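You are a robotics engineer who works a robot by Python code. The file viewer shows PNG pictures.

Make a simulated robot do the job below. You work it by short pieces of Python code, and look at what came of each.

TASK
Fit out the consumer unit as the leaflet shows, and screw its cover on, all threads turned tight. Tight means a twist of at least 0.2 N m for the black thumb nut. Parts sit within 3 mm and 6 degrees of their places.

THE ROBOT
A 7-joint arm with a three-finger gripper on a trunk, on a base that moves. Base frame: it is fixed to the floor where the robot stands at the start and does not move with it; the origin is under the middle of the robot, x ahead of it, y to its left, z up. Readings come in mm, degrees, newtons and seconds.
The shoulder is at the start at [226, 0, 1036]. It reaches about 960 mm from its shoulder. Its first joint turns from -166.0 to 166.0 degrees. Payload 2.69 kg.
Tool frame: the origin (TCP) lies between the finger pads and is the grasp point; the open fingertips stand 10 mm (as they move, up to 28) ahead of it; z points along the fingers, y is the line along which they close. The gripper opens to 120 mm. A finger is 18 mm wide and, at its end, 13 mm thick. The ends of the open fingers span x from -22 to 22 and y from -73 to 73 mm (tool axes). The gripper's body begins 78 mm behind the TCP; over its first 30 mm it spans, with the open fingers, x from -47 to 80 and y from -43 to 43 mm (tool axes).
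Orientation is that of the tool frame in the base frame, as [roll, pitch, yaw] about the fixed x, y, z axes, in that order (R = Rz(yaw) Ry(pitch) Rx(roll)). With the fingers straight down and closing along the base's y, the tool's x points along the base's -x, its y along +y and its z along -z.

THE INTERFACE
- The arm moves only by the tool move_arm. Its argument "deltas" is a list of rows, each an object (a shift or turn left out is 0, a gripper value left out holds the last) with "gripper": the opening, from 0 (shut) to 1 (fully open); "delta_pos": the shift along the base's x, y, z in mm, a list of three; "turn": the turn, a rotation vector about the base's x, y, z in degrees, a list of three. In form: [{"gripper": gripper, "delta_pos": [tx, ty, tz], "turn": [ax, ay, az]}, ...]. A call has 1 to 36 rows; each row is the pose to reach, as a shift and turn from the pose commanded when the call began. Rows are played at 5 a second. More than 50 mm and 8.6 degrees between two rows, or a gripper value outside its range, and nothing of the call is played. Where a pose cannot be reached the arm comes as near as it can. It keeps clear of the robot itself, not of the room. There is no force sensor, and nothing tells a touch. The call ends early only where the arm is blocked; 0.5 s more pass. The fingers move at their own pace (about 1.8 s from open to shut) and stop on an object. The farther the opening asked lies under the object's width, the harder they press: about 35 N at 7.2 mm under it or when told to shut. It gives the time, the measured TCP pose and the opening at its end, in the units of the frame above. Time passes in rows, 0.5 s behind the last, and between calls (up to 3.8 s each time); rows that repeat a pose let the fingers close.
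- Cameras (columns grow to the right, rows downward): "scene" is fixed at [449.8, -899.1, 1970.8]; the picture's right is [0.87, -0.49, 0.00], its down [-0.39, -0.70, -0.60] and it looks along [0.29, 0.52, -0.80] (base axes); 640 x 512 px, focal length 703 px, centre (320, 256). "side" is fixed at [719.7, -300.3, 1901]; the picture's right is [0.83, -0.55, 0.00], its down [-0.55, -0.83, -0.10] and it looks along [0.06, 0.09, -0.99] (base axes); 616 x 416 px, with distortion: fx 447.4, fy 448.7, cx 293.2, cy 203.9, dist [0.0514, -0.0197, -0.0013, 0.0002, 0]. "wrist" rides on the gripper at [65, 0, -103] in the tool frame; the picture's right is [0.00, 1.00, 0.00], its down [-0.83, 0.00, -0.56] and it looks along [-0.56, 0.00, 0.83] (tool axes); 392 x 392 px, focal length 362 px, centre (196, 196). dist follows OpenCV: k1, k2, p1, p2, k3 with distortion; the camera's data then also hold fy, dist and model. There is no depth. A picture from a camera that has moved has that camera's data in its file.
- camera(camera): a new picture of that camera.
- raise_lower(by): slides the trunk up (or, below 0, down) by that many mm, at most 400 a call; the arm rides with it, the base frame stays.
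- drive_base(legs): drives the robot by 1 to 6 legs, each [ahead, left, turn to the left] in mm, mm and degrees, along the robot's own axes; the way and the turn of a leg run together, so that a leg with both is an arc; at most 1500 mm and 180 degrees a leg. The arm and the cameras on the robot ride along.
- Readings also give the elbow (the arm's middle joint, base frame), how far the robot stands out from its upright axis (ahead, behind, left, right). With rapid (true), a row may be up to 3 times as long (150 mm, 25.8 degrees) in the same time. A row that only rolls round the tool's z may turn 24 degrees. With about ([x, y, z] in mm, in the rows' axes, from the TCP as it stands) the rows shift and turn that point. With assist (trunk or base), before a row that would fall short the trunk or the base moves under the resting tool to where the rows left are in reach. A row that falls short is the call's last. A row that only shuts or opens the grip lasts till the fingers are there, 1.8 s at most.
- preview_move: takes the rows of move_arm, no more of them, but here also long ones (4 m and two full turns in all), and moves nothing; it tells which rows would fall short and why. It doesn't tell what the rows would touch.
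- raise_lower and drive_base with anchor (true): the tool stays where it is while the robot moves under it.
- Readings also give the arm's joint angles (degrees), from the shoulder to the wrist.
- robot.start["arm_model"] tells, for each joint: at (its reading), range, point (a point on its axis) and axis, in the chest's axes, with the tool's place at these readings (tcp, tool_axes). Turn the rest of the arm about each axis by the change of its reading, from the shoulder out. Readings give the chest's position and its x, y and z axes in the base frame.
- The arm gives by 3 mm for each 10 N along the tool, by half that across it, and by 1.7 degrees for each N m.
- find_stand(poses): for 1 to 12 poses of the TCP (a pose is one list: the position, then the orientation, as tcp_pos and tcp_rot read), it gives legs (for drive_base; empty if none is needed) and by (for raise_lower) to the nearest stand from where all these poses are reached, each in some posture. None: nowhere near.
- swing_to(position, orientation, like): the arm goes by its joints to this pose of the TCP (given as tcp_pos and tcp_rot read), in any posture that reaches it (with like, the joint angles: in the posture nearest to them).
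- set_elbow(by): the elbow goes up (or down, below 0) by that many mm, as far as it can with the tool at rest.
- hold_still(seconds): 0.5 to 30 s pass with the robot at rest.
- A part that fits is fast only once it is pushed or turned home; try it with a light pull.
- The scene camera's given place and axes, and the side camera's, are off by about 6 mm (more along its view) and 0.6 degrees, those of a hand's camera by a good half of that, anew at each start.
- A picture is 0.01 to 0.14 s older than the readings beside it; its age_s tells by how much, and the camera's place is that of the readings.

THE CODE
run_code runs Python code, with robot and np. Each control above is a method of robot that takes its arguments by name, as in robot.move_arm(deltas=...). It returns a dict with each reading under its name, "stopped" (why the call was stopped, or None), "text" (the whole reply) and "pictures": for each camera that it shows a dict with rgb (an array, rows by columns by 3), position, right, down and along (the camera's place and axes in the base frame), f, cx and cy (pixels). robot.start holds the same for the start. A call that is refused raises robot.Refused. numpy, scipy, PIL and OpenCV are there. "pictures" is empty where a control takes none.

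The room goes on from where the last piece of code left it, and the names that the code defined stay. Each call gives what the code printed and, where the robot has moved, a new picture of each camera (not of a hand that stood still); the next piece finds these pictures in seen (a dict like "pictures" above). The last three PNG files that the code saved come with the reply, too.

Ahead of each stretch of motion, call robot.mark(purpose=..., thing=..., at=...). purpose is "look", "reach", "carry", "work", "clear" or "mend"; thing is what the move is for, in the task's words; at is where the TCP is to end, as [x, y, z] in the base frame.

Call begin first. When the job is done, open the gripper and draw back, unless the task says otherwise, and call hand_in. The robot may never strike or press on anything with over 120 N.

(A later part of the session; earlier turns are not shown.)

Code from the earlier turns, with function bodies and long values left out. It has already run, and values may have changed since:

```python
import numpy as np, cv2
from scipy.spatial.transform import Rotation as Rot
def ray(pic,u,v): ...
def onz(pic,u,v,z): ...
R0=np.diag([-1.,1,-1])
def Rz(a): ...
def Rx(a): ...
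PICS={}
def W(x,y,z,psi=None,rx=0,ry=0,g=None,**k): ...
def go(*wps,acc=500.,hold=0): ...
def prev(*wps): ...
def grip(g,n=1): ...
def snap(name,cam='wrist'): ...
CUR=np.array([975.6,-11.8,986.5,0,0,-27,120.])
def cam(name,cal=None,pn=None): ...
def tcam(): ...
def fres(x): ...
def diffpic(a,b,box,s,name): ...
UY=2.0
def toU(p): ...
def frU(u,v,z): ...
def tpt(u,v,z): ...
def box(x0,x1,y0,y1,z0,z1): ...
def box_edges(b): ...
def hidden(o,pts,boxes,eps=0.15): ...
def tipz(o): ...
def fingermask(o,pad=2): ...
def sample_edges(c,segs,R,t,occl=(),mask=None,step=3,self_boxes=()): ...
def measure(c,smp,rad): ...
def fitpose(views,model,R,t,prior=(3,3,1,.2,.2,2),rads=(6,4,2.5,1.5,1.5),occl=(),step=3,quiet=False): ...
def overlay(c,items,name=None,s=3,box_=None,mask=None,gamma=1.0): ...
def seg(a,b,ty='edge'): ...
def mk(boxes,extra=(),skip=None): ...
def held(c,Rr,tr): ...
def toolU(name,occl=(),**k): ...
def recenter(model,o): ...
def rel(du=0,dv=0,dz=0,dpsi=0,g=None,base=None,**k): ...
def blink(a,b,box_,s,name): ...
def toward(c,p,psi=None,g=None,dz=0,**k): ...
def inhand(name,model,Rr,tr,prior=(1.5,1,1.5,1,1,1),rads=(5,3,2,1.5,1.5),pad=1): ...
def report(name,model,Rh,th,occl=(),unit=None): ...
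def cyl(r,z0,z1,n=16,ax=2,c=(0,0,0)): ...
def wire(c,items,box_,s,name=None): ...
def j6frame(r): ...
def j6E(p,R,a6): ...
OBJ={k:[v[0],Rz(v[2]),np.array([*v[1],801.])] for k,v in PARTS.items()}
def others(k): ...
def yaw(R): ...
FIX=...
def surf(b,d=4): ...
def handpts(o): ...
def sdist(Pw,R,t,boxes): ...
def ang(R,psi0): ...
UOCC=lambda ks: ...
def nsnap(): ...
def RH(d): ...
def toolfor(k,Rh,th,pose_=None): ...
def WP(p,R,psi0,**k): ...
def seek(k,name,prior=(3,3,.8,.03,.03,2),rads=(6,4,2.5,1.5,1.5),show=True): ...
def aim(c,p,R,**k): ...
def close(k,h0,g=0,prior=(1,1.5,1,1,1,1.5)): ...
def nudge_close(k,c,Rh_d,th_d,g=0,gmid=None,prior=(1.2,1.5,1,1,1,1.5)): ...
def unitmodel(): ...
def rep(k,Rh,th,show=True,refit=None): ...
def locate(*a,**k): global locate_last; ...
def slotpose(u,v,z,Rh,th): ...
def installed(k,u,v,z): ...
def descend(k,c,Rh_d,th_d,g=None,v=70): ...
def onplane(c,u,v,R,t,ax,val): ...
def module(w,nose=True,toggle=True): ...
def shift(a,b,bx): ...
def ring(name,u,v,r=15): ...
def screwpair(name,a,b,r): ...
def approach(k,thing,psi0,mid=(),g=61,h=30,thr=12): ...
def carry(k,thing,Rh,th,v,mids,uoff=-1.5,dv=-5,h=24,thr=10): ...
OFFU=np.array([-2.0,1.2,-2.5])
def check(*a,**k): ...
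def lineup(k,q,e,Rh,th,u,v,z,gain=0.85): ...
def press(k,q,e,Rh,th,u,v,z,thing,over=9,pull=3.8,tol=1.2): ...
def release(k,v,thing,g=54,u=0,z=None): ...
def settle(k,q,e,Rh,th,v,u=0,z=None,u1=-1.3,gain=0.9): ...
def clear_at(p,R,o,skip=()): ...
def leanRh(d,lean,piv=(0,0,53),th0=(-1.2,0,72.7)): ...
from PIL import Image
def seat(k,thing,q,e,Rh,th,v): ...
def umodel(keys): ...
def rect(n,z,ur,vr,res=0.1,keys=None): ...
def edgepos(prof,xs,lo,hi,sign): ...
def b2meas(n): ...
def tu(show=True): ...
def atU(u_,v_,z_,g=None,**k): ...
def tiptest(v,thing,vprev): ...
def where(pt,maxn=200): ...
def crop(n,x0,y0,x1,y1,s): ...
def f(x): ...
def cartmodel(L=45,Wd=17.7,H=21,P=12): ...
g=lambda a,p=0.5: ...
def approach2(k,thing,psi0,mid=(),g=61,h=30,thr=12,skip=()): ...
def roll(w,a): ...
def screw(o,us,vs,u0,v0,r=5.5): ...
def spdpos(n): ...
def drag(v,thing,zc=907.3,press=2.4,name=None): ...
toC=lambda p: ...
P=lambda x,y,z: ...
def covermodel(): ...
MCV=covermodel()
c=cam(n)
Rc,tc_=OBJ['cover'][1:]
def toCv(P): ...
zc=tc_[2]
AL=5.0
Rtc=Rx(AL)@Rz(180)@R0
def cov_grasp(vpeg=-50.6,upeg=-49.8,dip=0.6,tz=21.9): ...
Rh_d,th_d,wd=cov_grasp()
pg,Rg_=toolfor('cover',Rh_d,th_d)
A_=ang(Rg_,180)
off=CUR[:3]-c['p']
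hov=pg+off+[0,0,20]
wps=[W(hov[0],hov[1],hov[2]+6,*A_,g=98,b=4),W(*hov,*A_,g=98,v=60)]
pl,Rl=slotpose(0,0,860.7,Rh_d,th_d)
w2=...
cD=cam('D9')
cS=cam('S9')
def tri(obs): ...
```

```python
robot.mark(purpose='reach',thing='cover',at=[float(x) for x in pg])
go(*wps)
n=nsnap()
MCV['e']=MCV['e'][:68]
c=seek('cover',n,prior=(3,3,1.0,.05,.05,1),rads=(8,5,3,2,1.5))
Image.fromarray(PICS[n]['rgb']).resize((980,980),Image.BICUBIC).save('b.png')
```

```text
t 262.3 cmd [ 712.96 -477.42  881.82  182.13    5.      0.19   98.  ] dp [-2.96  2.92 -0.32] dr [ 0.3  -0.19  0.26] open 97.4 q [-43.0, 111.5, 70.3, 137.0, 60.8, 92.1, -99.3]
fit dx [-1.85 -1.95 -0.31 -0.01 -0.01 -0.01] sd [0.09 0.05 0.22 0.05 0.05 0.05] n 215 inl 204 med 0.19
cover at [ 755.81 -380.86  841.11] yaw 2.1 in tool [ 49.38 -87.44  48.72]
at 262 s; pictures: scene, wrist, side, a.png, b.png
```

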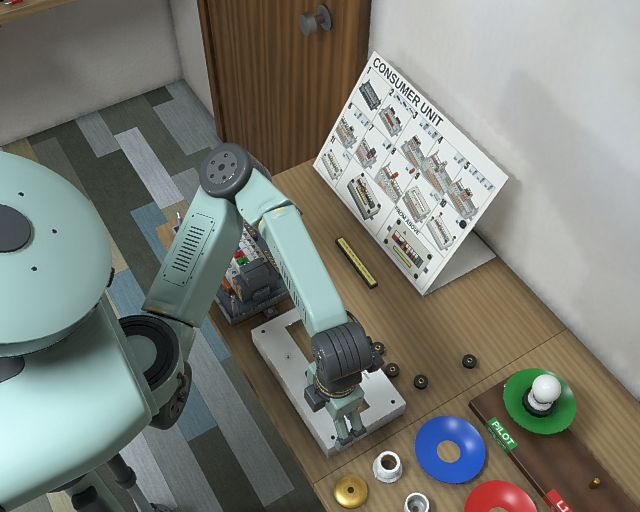

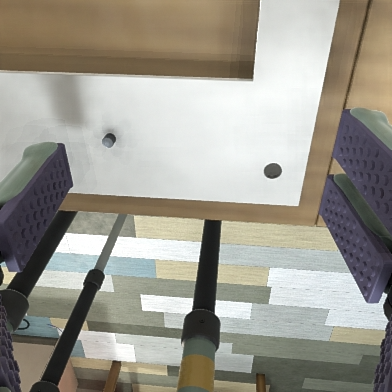

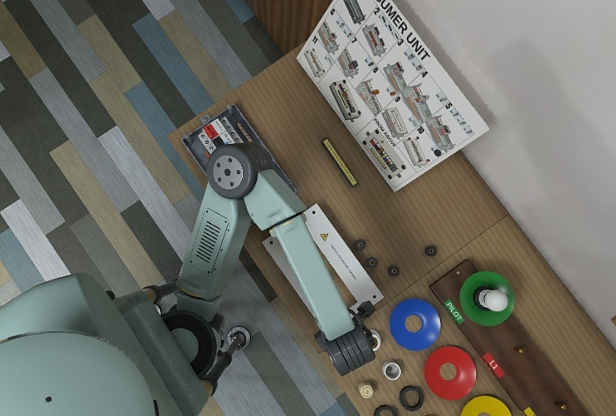

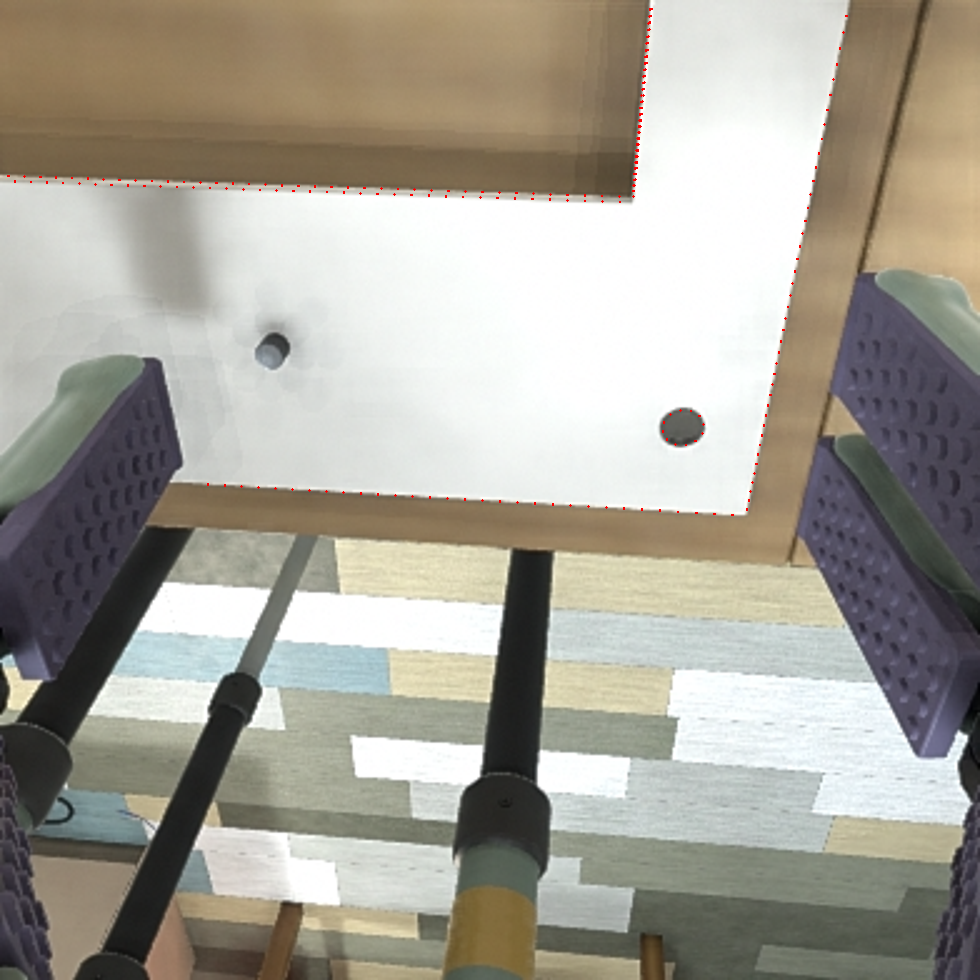

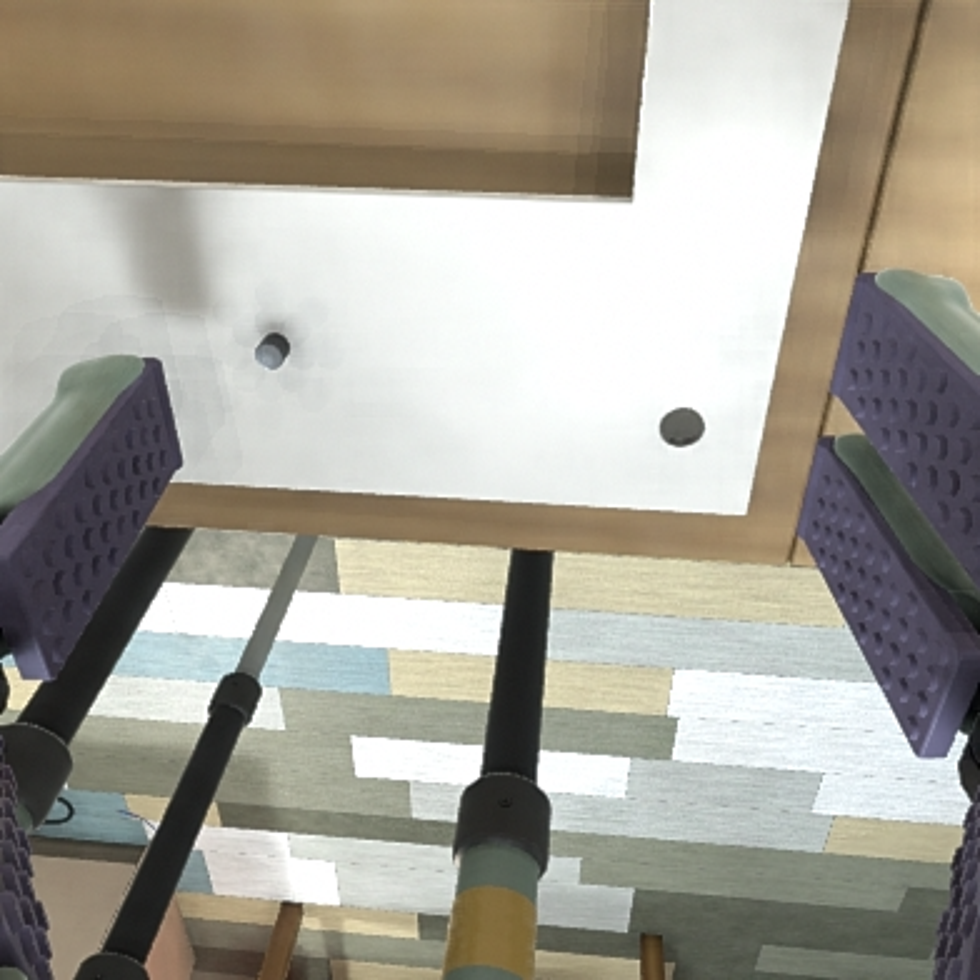

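```python
Rc,tc_=OBJ['cover'][1:]; zc=tc_[2]
print('peg top',toCv(onz(c,269.5/2.5,355/2.5,zc+4.3)),'base',toCv(onz(c,276/2.5,346/2.5,zc)))
ct=tcam()
def ony(u_,v_,y_,ax=1):
    o,d=ray(ct,u_,v_); return o+d*(y_-o[ax])/d[ax]
o_=PICS[n]['open']; print(o_,tipz(o_))
for nm,px,sg in (('s1',(160,360),-1),('s2',(183,466),-1),('d1',(860,274),1),('d2',(831,391),1),('d3',(820,438),1),('d4',(798,531),1)):
    print(nm,ony(px[0]/2.5,px[1]/2.5,sg*o_/2))
print(ony(160/2.5,360/2.5,9,0),ony(183/2.5,466/2.5,-9,0),ony(860/2.5,274/2.5,22,0),ony(831/2.5,391/2.5,4,0),ony(820/2.5,438/2.5,-4,0),ony(798/2.5,531/2.5,-22,0))
Image.fromarray(np.concatenate([crop(n,40,125,130,215,6),crop(n,302,95,392,185,6)],1)).save('a.png')
```

```text
peg top [-49.57 -49.28   4.31] base [-49.87 -49.12   0.01]
97.4 18.474311304272952
s1 [  9.76 -48.7   16.41]
s2 [ -8.03 -48.7   16.21]
d1 [22.34 48.7  16.98]
d2 [ 4.29 48.7  17.41]
d3 [-3.72 48.7  17.37]
d4 [-21.3   48.7   17.36]
[  9.   -49.33  17.99] [ -9.   -49.31  17.74] [22.   49.09 17.9 ] [ 4.   48.93 17.96] [-4.   48.9  17.84] [-22.    49.1   18.31]
at 262 s; pictures: a.png
```

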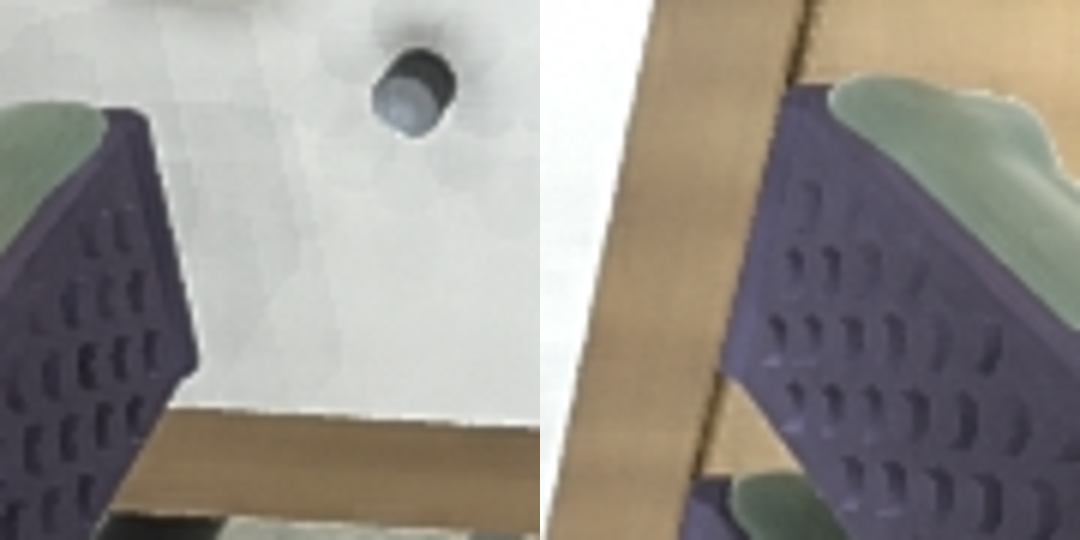

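```python
MCV['b'][8]=box(-52.3,-47.3,-52,-47,0,4.3); MCV['b'][9]=box(-52.3,-47.3,47,52,0,4.3)
Rh_d,th_d,wd=cov_grasp(vpeg=-49.3,upeg=-49.8,dip=0.5,tz=21.1); print(th_d,wd)
c,err=descend('cover',c,Rh_d,th_d,v=45)
print(Rot.from_matrix(c['R'].T@OBJ['cover'][1]@Rh_d.T).as_rotvec(degrees=True))
```

```text
[ 49.8  -90.64  24.65] 88.73767363883191
t 263.4 cmd [ 712.12 -478.01  858.24  181.73    4.99    0.17   98.  ] dp [ 0.08  1.21 -1.74] dr [ 0.11 -0.32  0.47] open 97.4 q [-42.1, 109.9, 74.1, 138.7, 64.5, 90.3, -100.5]
fit dx [ 0.97 -0.76 -0.01 -0.02 -0.02 -0.03] sd [0.1  0.04 0.18 0.05 0.05 0.05] n 222 inl 185 med 0.19
cover at [ 756.77 -381.62  841.1 ] yaw 2.1 in tool [ 49.21 -90.7   24.17]
grasp error [-0.59 -0.07 -0.47]
[-0.19 -0.24  0.3 ]
at 263 s; pictures: scene, wrist, side, a.png
```

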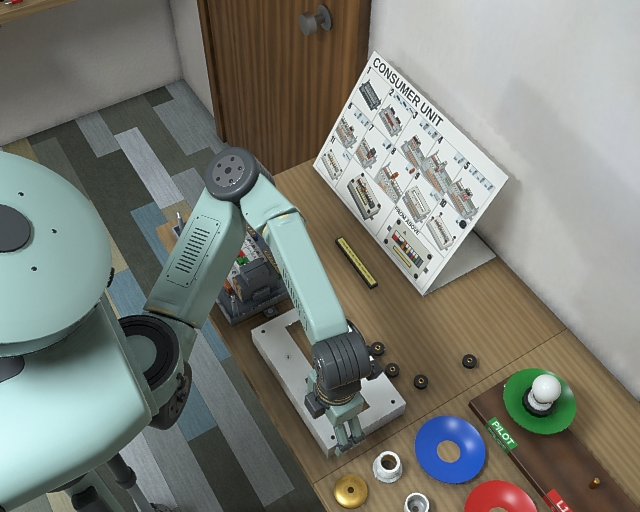

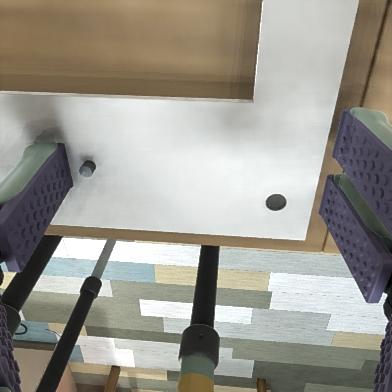

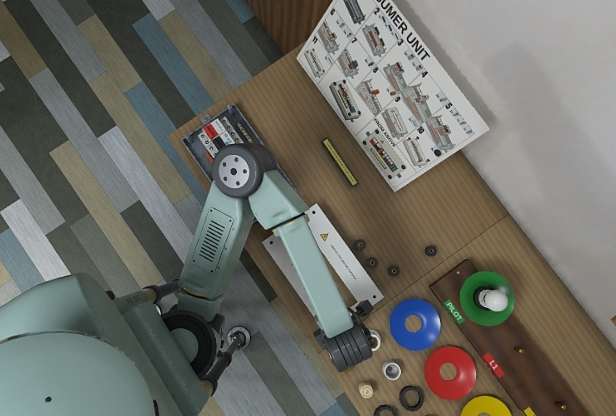

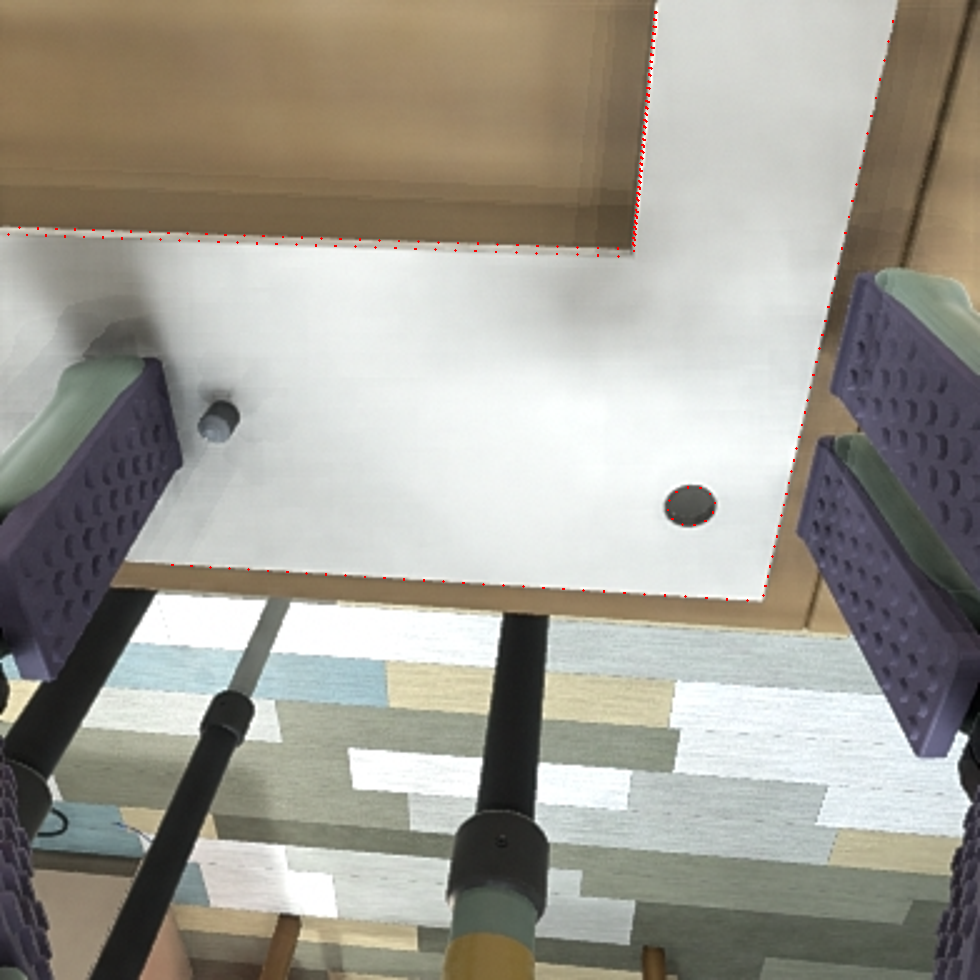

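```python
grip(76)
n=nsnap()
Rh0=c['R'].T@OBJ['cover'][1]; th0=c['R'].T@(OBJ['cover'][2]-c['p'])
def cov_inhand(n,Rh,th,prior=(1.2,1.2,1.5,1,1,1),rads=(5,3,2,1.5,1.5),show=True):
    # fit about the grip point
    p=PICS[n]; ct=tcam(); ct['rgb']=p['rgb']; o=np.array([-50,-92,0.])
    R,t=fitpose([(ct,fingermask(p['open'],1))],recenter(MCV,o),Rh,th+Rh@o,prior,rads)
    print('grip point in hand',t,'turn from design',Rot.from_matrix(R@Rh_d.T).as_rotvec(degrees=True))
    t=t-R@o
    if show: overlay(ct,[(MCV,R,t)],'a.png',s=2.5,mask=fingermask(p['open'],0))
    return R,t
Rh,th=cov_inhand(n,Rh0,th0); print(th)
```

```text
t 264.1 cmd [ 712.12 -478.01  858.24  181.73    4.99    0.17   76.  ] dp [-1.52  1.21  1.76] dr [ 0.51 -0.11  0.07] open 88.0 q [-41.9, 110.0, 73.9, 138.3, 64.0, 90.7, -100.1]
fit dx [ 0.33 -0.18  2.58 -0.76  0.38 -0.28] sd [0.11 0.08 0.21 0.21 0.21 0.07] n 185 inl 181 med 0.25
grip point in hand [-0.89  0.48 18.22] turn from design [-0.95  0.14  0.02]
[ 49.16 -91.01  27.63]
at 264 s; pictures: scene, wrist, side, a.png
```

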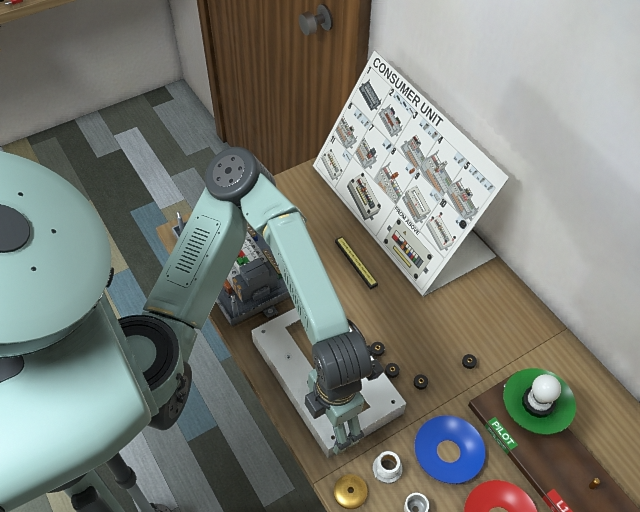

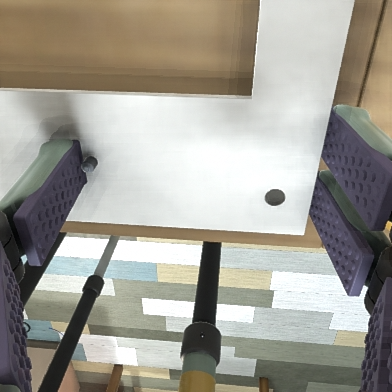

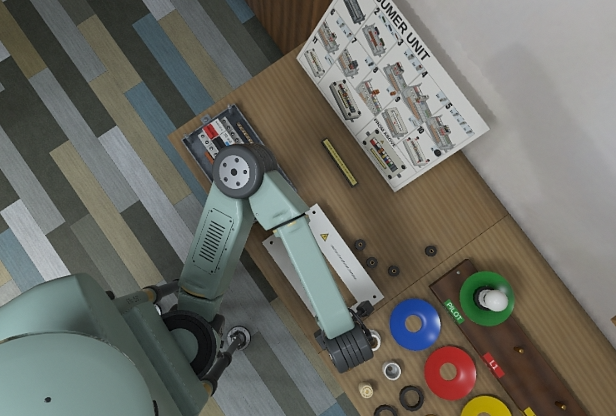

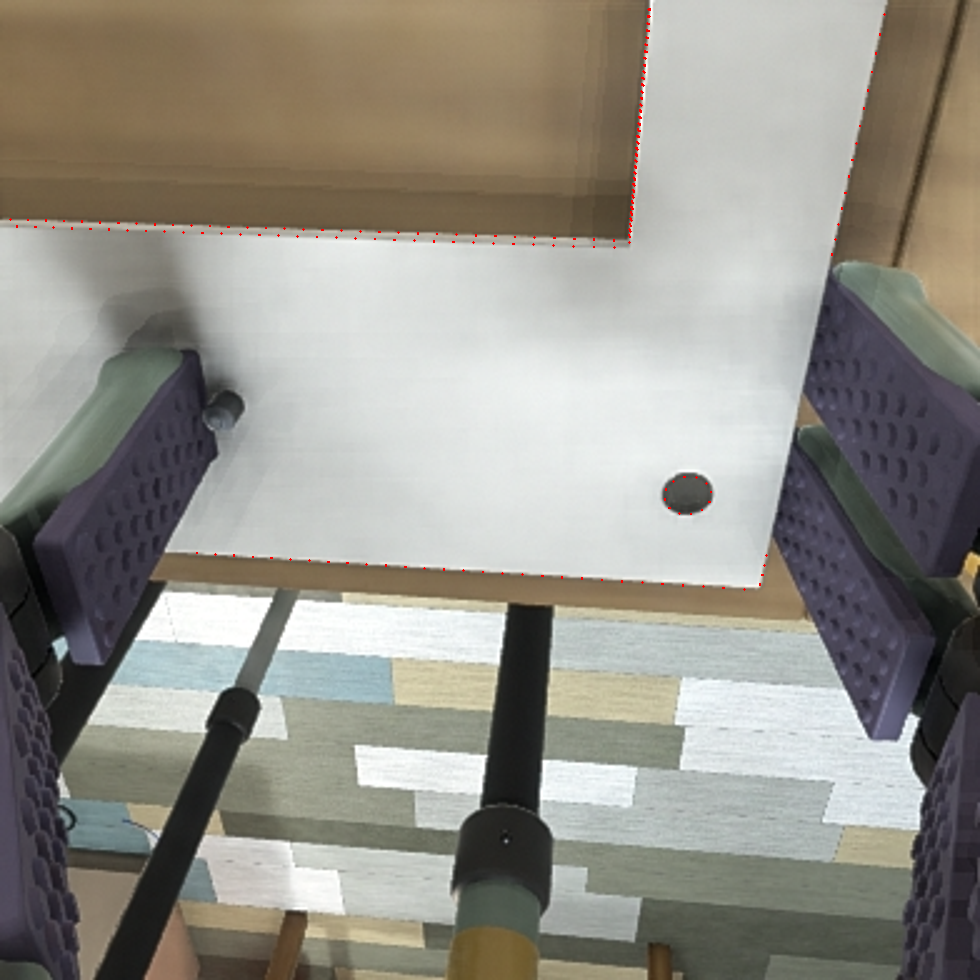

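```python
print('peg top far edge in tool',Rh@np.array([-49.8,-46.8,4.3])+th,'base',Rh@np.array([-49.8,-46.8,0])+th,'skirt top',Rh@np.array([-49.8,-134.8,0])+th)
print(ony(197/2.5,352/2.5,9,0),ony(217/2.5,452/2.5,-9,0))
Image.fromarray(np.concatenate([crop(n,50,125,115,195,8),crop(n,295,95,360,165,8)],1)).save('a.png')
N_CG=n
```

```text
peg top far edge in tool [ -0.68 -44.92  18.63] base [ -0.67 -44.48  22.9 ] skirt top [-0.72 43.05 13.77]
[  9.   -44.69  20.68] [ -9.   -45.06  21.91]
at 264 s; pictures: a.png
```

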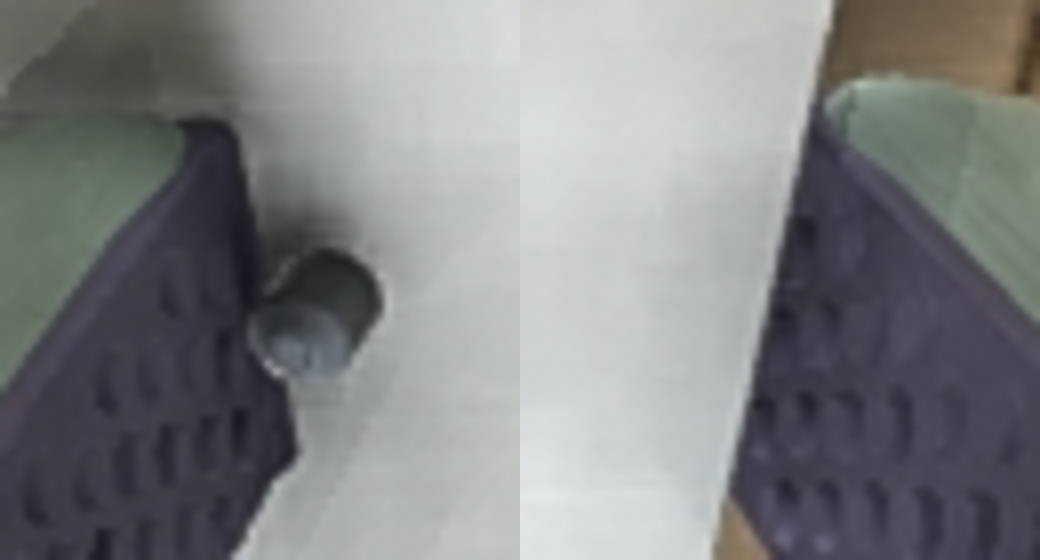

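```python
robot.mark(purpose='carry',thing='cover',at=[float(x) for x in slotpose(0,0,860.7,Rh,th)[0]])
go(rel(0,0,10,v=18))
n=nsnap(); Rh1,th1=cov_inhand(n,Rh,th); print(th1)
c=cam(n); Rw,tw=held(c,Rh1,th1); print('cover',tw,Rot.from_matrix(Rw).as_euler('ZYX',degrees=True))
```

```text
t 265.1 cmd [ 712.12 -478.01  868.24  181.73    4.99    0.17   76.  ] dp [-1.22  0.61 -0.74] dr [-0.3   0.07  0.17] open 88.0 q [-42.6, 110.0, 72.4, 138.0, 63.0, 91.0, -99.6]
fit dx [ 0.06  0.04  0.13  0.14  0.1  -0.08] sd [0.11 0.08 0.2  0.19 0.19 0.07] n 194 inl 181 med 0.22
grip point in hand [-0.83  0.51 18.35] turn from design [-0.82  0.24 -0.06]
[ 49.1  -91.07  27.46]
cover [ 756.75 -381.89  847.11] [ 2.1  -0.18 -1.1 ]
at 265 s; pictures: scene, wrist, side, a.png
```

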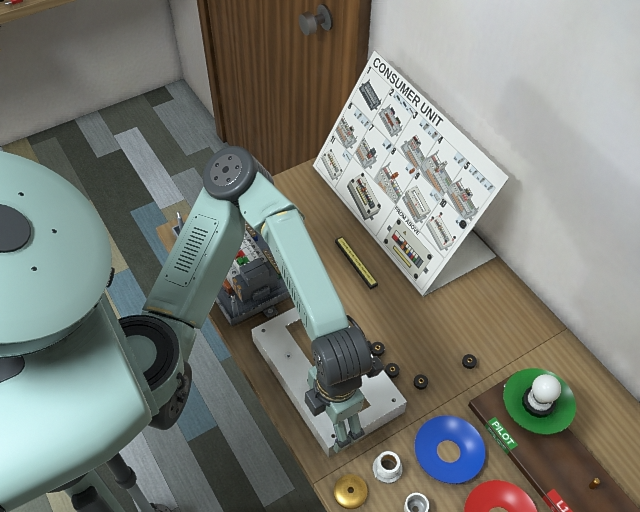

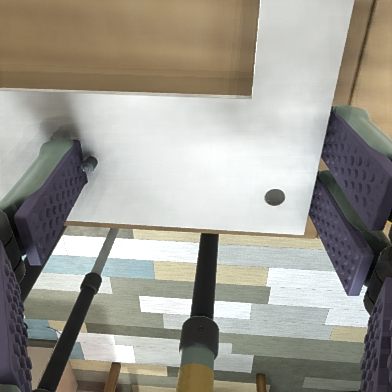

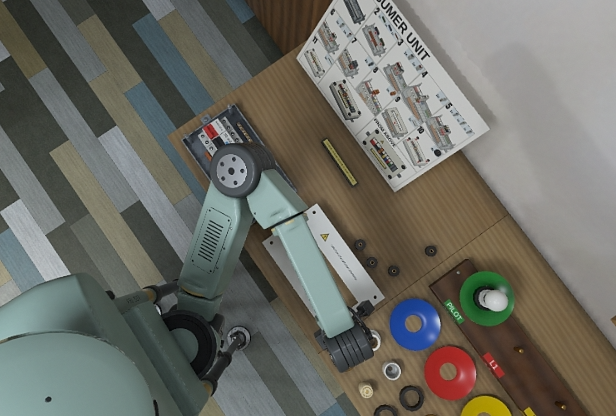

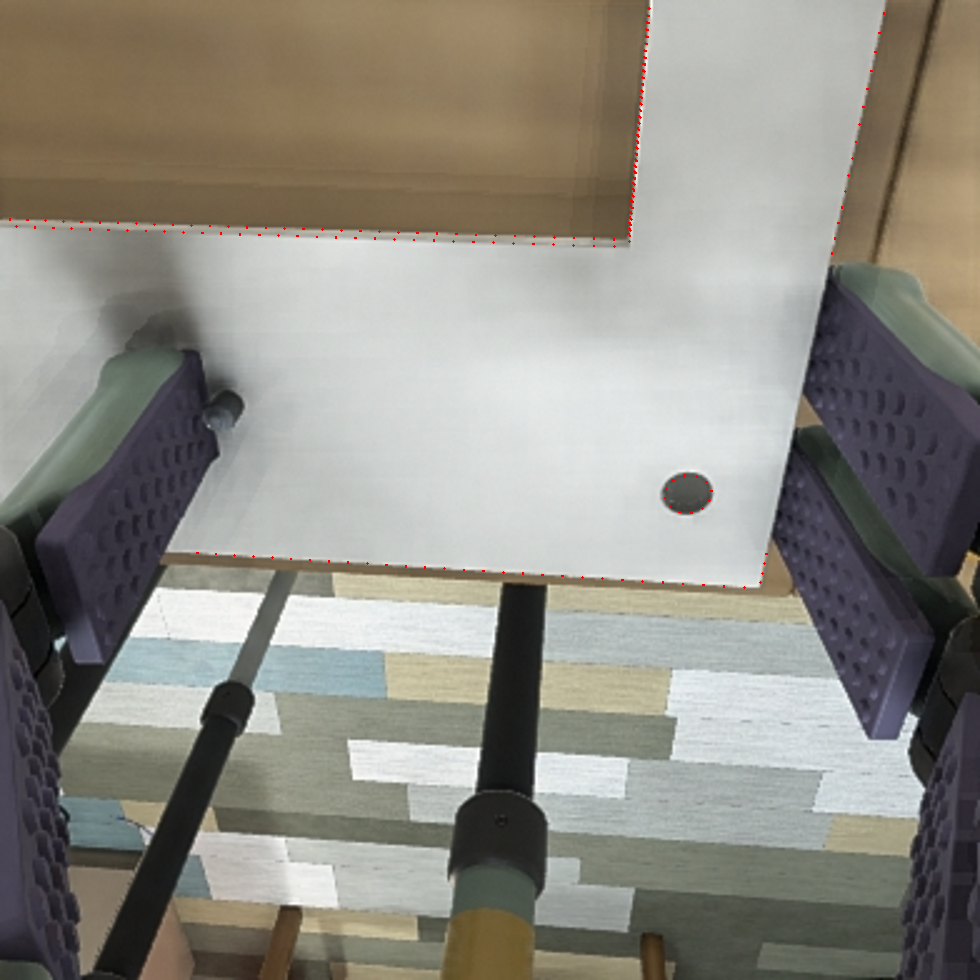

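```python
Rh,th=Rh1,th1
ph,Rt_=slotpose(0,0,937,Rh,th); A_=ang(Rt_,180); print(ph,A_)
ph=ph-OFFU
A_=(A_[0]-0.25,A_[1],A_[2])
wps=[W(CUR[0]-2,CUR[1],ph[2]+3,CUR[3],A_[1],A_[2],v=160,b=32),W(*ph,*A_,v=200)]
check(*wps,skip=('table','cover'),heldp=(MCV,Rh,th),o=88,thr=20); prev(*wps)
```

```text
[ 682.  -155.5  955.3] (np.float64(181.92363249486777), np.float64(5.803478719304458), np.float64(0.4431321746619193))
clearance {'green': (14.9, [700.0, -351.0, 960.0]), 'red': (14.7, [698.0, -331.0, 959.0]), 'blue': (14.5, [697.0, -312.0, 959.0]), 'yellow': (14.3, [695.0, -292.0, 959.0]), 'black': (14.2, [693.0, -272.0, 959.0]), 'rcd': (13.6, [689.0, -223.0, 958.0]), 'main': (13.3, [686.0, -187.0, 958.0])}
12 rows; every row is in reach
at 265 s; pictures: scene, wrist, side
```

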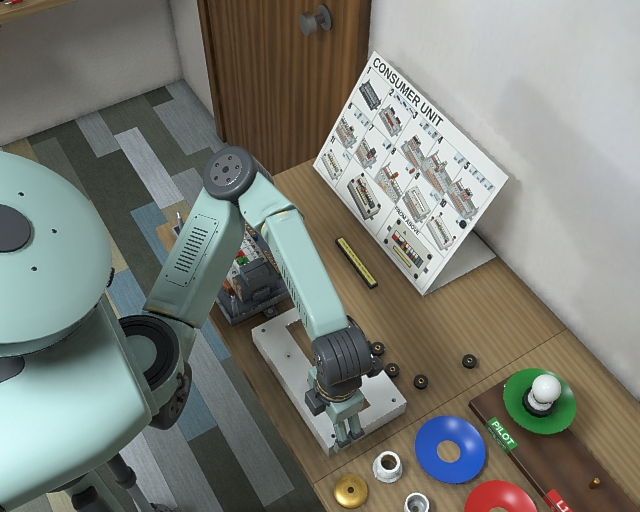

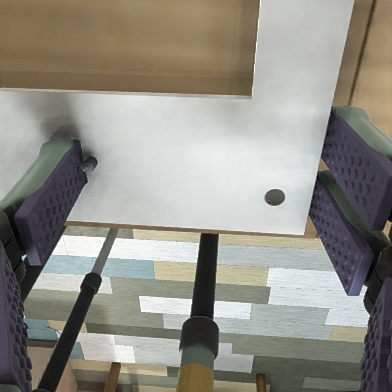

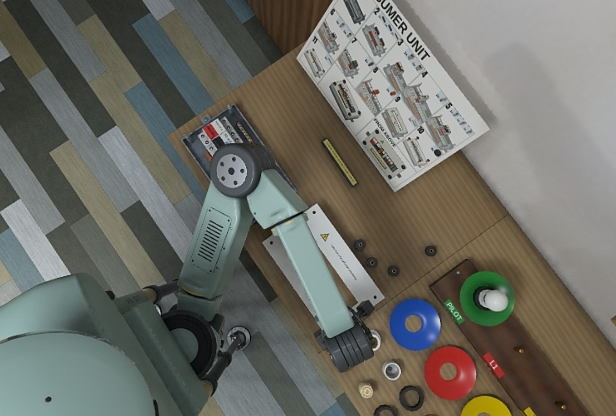

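```python
wps=[W(CUR[0]-2,CUR[1],ph[2]+3,CUR[3],A_[1],A_[2],v=150,b=32),W(*ph,*A_,v=190,b=12),W(ph[0],ph[1],ph[2]-16,*A_,v=60)]
check(*wps,skip=('table','cover'),heldp=(MCV,Rh,th),o=88,thr=20)
go(*wps)
def cov_rep(Rh,th,prior=(1.5,1.5,1.0,.1,.1,.3),rads=(6,4,2.5,1.5)):
    global n
    n=nsnap(); Rh,th=cov_inhand(n,Rh,th,prior=(.4,.4,.4,.3,.3,.3),rads=(3,2,1.5,1.5),show=False)
    c=cam(n); um=unitmodel()
    pu,Ru=toolU(n,[(*held(c,Rh,th),MCV['b'])],model=um,prior=prior,rads=rads)
    e=Rot.from_matrix(Ru@Rh).as_euler('ZYX',degrees=True); q=pu+Ru@th
    print('COVER in unit',q,'yaw,ry,rx',e,'| right end',q+Ru@Rh@[0,-108,0],'left end',q+Ru@Rh@[0,108,0])
    R,t=locate_last
    overlay(c,[(um,R,t),(MCV,*held(c,Rh,th))],'a.png',s=3,mask=fingermask(PICS[n]['open'],0))
    return q,e,Rh,th
q,e,Rh,th=cov_rep(Rh,th)
```

```text
clearance {'unit': (8.8, [684.0, -157.0, 942.0]), 'green': (14.9, [700.0, -351.0, 960.0]), 'red': (14.7, [698.0, -332.0, 959.0]), 'blue': (14.5, [697.0, -313.0, 959.0]), 'yellow': (14.4, [695.0, -294.0, 959.0]), 'black': (14.2, [694.0, -275.0, 959.0]), 'rcd': (13.6, [689.0, -218.0, 958.0]), 'main': (13.3, [686.0, -181.0, 958.0])}
t 268.1 cmd [ 684.   -156.7   941.8   181.67    5.8     0.44   76.  ] dp [-3.2  0.7 -1.2] dr [-0.21 -0.18  0.29] open 88.0 q [-110.9, 108.5, 58.2, 135.6, 58.8, 100.2, -33.5]
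fit dx [-0.04  0.19  0.31 -0.04 -0.08 -0.02] sd [0.09 0.07 0.17 0.16 0.15 0.07] n 194 inl 181 med 0.20
grip point in hand [-0.87  0.71 18.66] turn from design [-0.86  0.16 -0.09]
fit dx [-1.24 -0.04  0.48 -0.05 -0.    0.17] sd [0.12 0.09 0.18 0.07 0.08 0.05] n 425 inl 329 med 0.29
tool in unit [-48.69 -93.35 939.75] psi,ry,rx [179.88  -0.12  -5.61] | reading [-49.93 -93.34 940.22]
COVER in unit [  0.49  -0.27 920.75] yaw,ry,rx [-0.05 -0.04 -0.25] | right end [   0.39 -108.27  921.22] left end [  0.59 107.73 920.29]
at 268 s; pictures: scene, wrist, side, a.png
```

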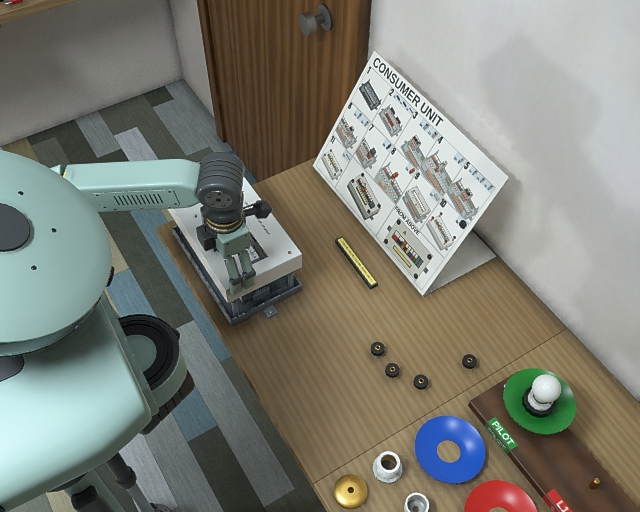

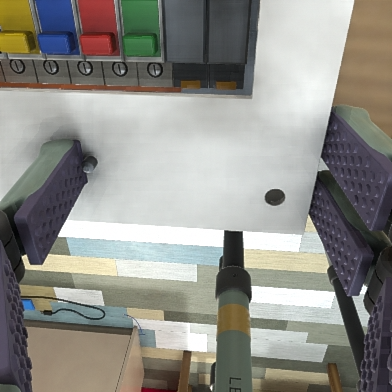

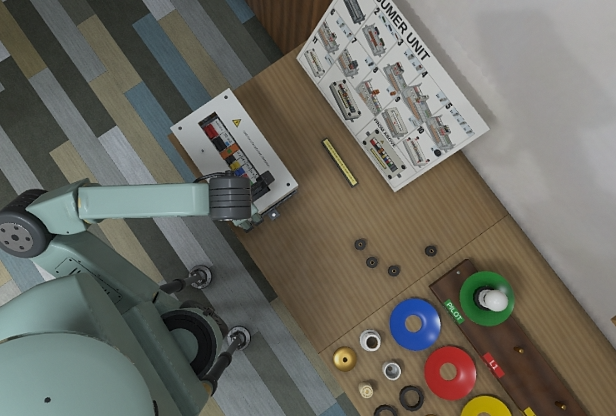

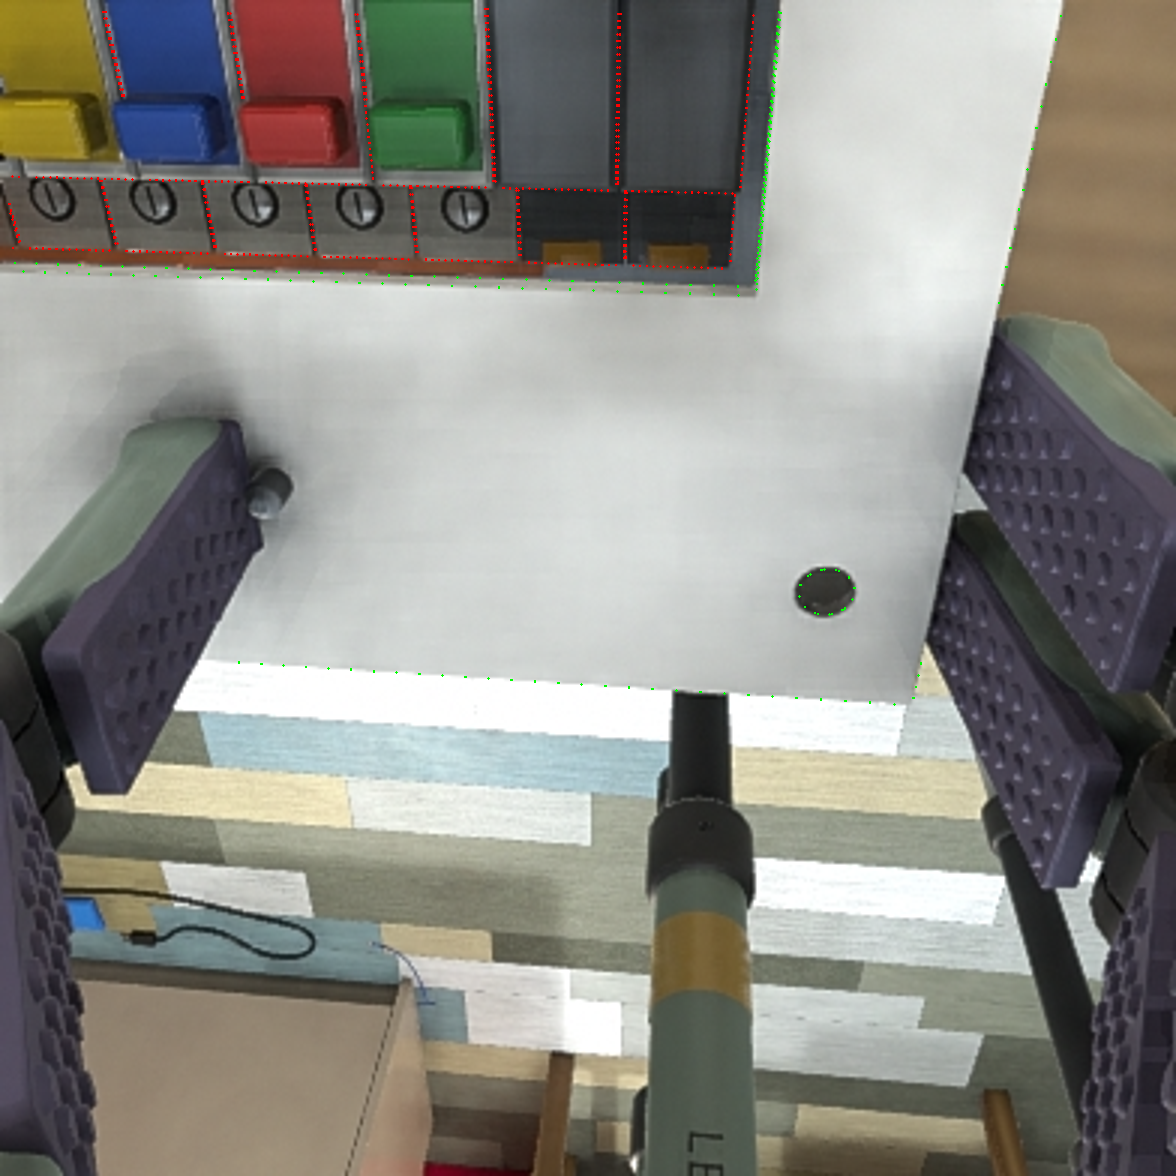

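```python
go(rel(-q[0]*0.8,-q[1]*0.8,884.5-q[2],-e[0]*0.5,v=60))
q,e,Rh,th=cov_rep(Rh,th,rads=(4,2.5,1.5,1.5))
```

```text
t 269.3 cmd [ 683.6  -156.5   905.55  181.7     5.8     0.44   76.  ] dp [-0.8   2.8  -0.95] dr [-0.11 -0.17  0.26] open 88.0 q [-111.0, 106.5, 63.0, 139.0, 63.5, 97.4, -34.6]
fit dx [ 0.09 -0.   -0.09  0.09 -0.27  0.05] sd [0.09 0.07 0.17 0.17 0.15 0.07] n 189 inl 183 med 0.17
grip point in hand [-0.78  0.71 18.57] turn from design [-0.77 -0.11 -0.04]
fit dx [ 0.22 -0.66  1.22  0.03 -0.01  0.1 ] sd [0.09 0.06 0.2  0.09 0.1  0.07] n 294 inl 203 med 0.24
tool in unit [-49.06 -91.2  903.29] psi,ry,rx [-179.99   -0.12   -5.66] | reading [-48.87 -91.87 904.52]
COVER in unit [  0.02   1.98 884.38] yaw,ry,rx [ 0.06  0.22 -0.11] | right end [   0.14 -106.02  884.58] left end [ -0.09 109.98 884.18]
at 269 s; pictures: scene, wrist, side, a.png
```

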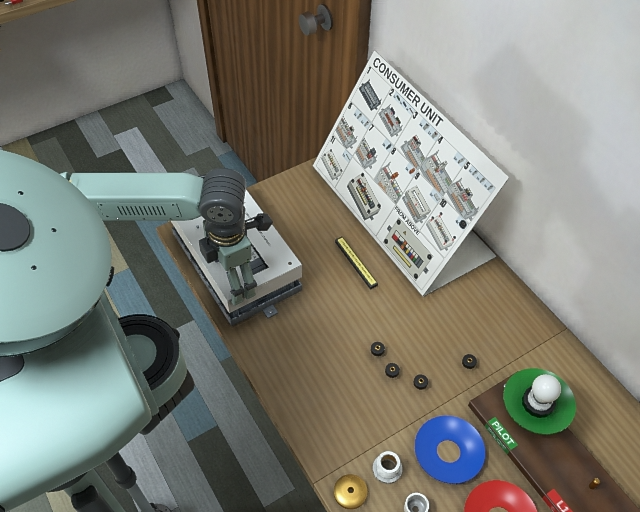

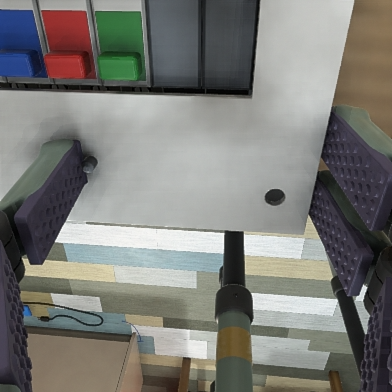

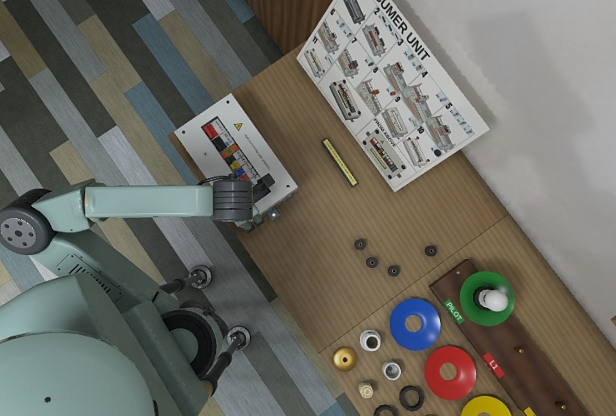

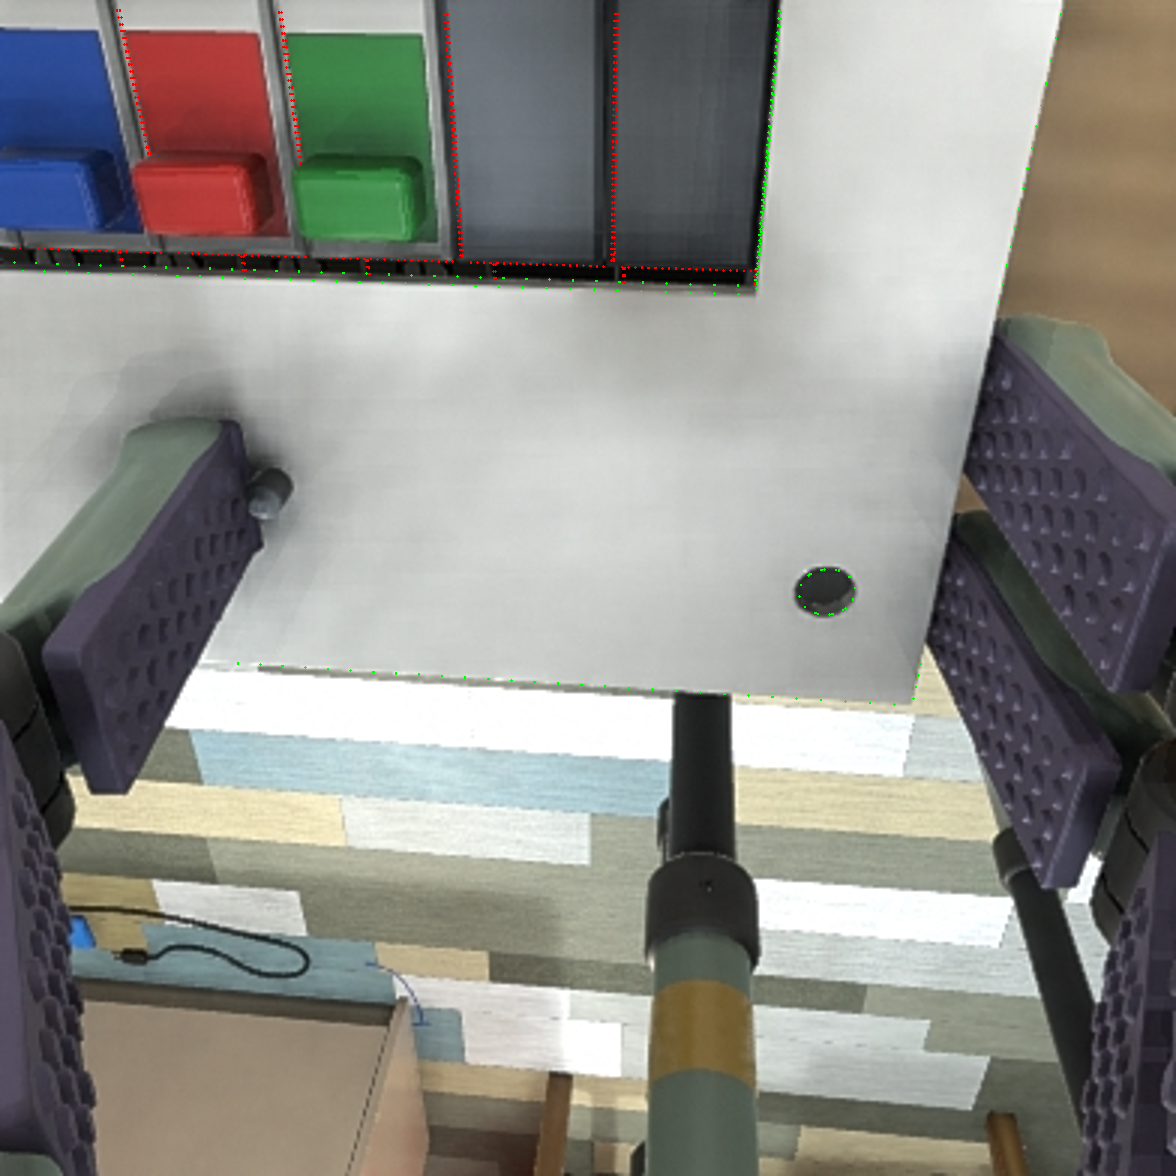

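```python
def loc2(n,um,occl,start,prior=(1,1,.8,.1,.1,.2),rads=(2.5,2,1.5,1.5),quiet=False):
    # start: assumed tool position in the unit
    c=cam(n); m=fingermask(PICS[n]['open']); o=np.array(start,float)
    R,t=fitpose([(c,m)],recenter(um,o),Rz(UY),c['p'],prior,rads,occl,quiet=quiet); t=t-R@o
    return R,t,R.T@(c['p']-t),R.T@c['R']
c=cam(n); um=unitmodel(); oc=[(*held(c,Rh,th),MCV['b'])]
for v0 in (-93.2,-92.6,-92.0):
    R,t,pu,Ru=loc2(n,um,oc,(-49,v0,903.5))
    print(v0,pu,pu+Ru@th,Rot.from_matrix(Ru@Rh).as_euler('ZYX',degrees=True))
    if v0==-92.6: overlay(c,[(um,R,t),(MCV,*held(c,Rh,th))],'a.png',s=4,box_=(0,0,290,120),mask=fingermask(PICS[n]['open'],0))
```

```text
fit dx [ 0.18  0.14  0.66  0.01 -0.01  0.09] sd [0.08 0.06 0.15 0.09 0.1  0.06] n 312 inl 221 med 0.19
-93.2 [-49.19 -93.34 902.84] [ -0.13  -0.14 883.95] [ 0.08  0.22 -0.09]
fit dx [ 0.23 -0.37  0.73  0.02 -0.01  0.09] sd [0.08 0.06 0.15 0.09 0.1  0.06] n 325 inl 283 med 0.31
-92.6 [-49.22 -92.23 902.77] [ -0.16   0.97 883.86] [ 0.07  0.22 -0.1 ]
fit dx [-0.13  0.17 -0.34 -0.    0.01  0.08] sd [0.08 0.06 0.16 0.09 0.1  0.07] n 315 inl 205 med 0.32
-92.0 [-48.88 -92.17 903.84] [  0.18   1.04 884.99] [ 0.08  0.2  -0.08]
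at 269 s; pictures: a.png
```

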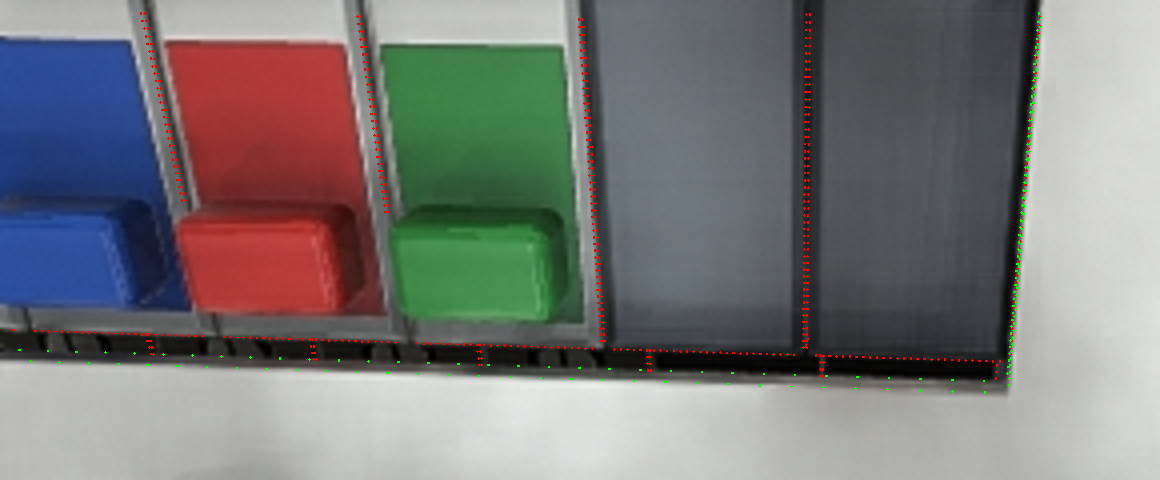

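```python
go(rel(0.1,-1.3,-1.5,0,v=12,b=0.7),rel(0.1,-1.4,-6.5,0,v=14))
def cov_rep2(Rh,th,start):
    global n
    n=nsnap(); Rh,th=cov_inhand(n,Rh,th,prior=(.4,.4,.4,.3,.3,.3),rads=(3,2,1.5,1.5),show=False)
    c=cam(n); um=unitmodel(); oc=[(*held(c,Rh,th),MCV['b'])]; print('reading',toU(c['p']))
    for dv in (-0.7,0.7,0):
        R,t,pu,Ru=loc2(n,um,oc,np.array(start)+[0,dv,0]); q=pu+Ru@th; e=Rot.from_matrix(Ru@Rh).as_euler('ZYX',degrees=True)
        print('  tool',pu,'COVER',q,e)
    overlay(c,[(um,R,t),(MCV,*held(c,Rh,th))],'a.png',s=3.5,box_=(0,0,392,250),mask=fingermask(PICS[n]['open'],0))
    return q,e,Rh,th,pu
q,e,Rh,th,pu=cov_rep2(Rh,th,(-49.1,-93.2,896.5))
```

```text
t 270.1 cmd [ 683.75 -157.9   899.05  181.7     5.8     0.44   76.  ] dp [-0.05  1.5   0.85] dr [-0.11 -0.17  0.26] open 88.0 q [-110.8, 106.3, 63.7, 139.5, 64.2, 96.9, -35.0]
fit dx [-0.06  0.07  0.09  0.07 -0.11  0.01] sd [0.09 0.07 0.17 0.17 0.15 0.07] n 193 inl 179 med 0.22
grip point in hand [-0.84  0.78 18.66] turn from design [-0.69 -0.21 -0.03]
reading [-48.11 -93.72 899.83]
fit dx [-0.42 -0.01  0.39  0.01 -0.    0.08] sd [0.07 0.05 0.15 0.09 0.1  0.07] n 316 inl 212 med 0.25
  tool [-48.68 -93.9  896.11] COVER [  0.47  -0.84 877.16] [-0.01  0.29 -0.03]
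fit dx [ 0.19  0.04 -0.4  -0.03 -0.01 -0.03] sd [0.08 0.06 0.15 0.09 0.1  0.07] n 329 inl 253 med 0.39
  tool [-49.29 -92.53 896.9 ] COVER [ -0.31   0.63 878.01] [0.09 0.29 0.01]
fit dx [-0.11  0.72 -1.21 -0.03  0.01 -0.08] sd [0.08 0.06 0.16 0.09 0.1  0.07] n 319 inl 232 med 0.38
  tool [-49.01 -93.93 897.71] COVER [ -0.12  -0.71 878.84] [0.15 0.28 0.01]
at 270 s; pictures: scene, wrist, side, a.png
```

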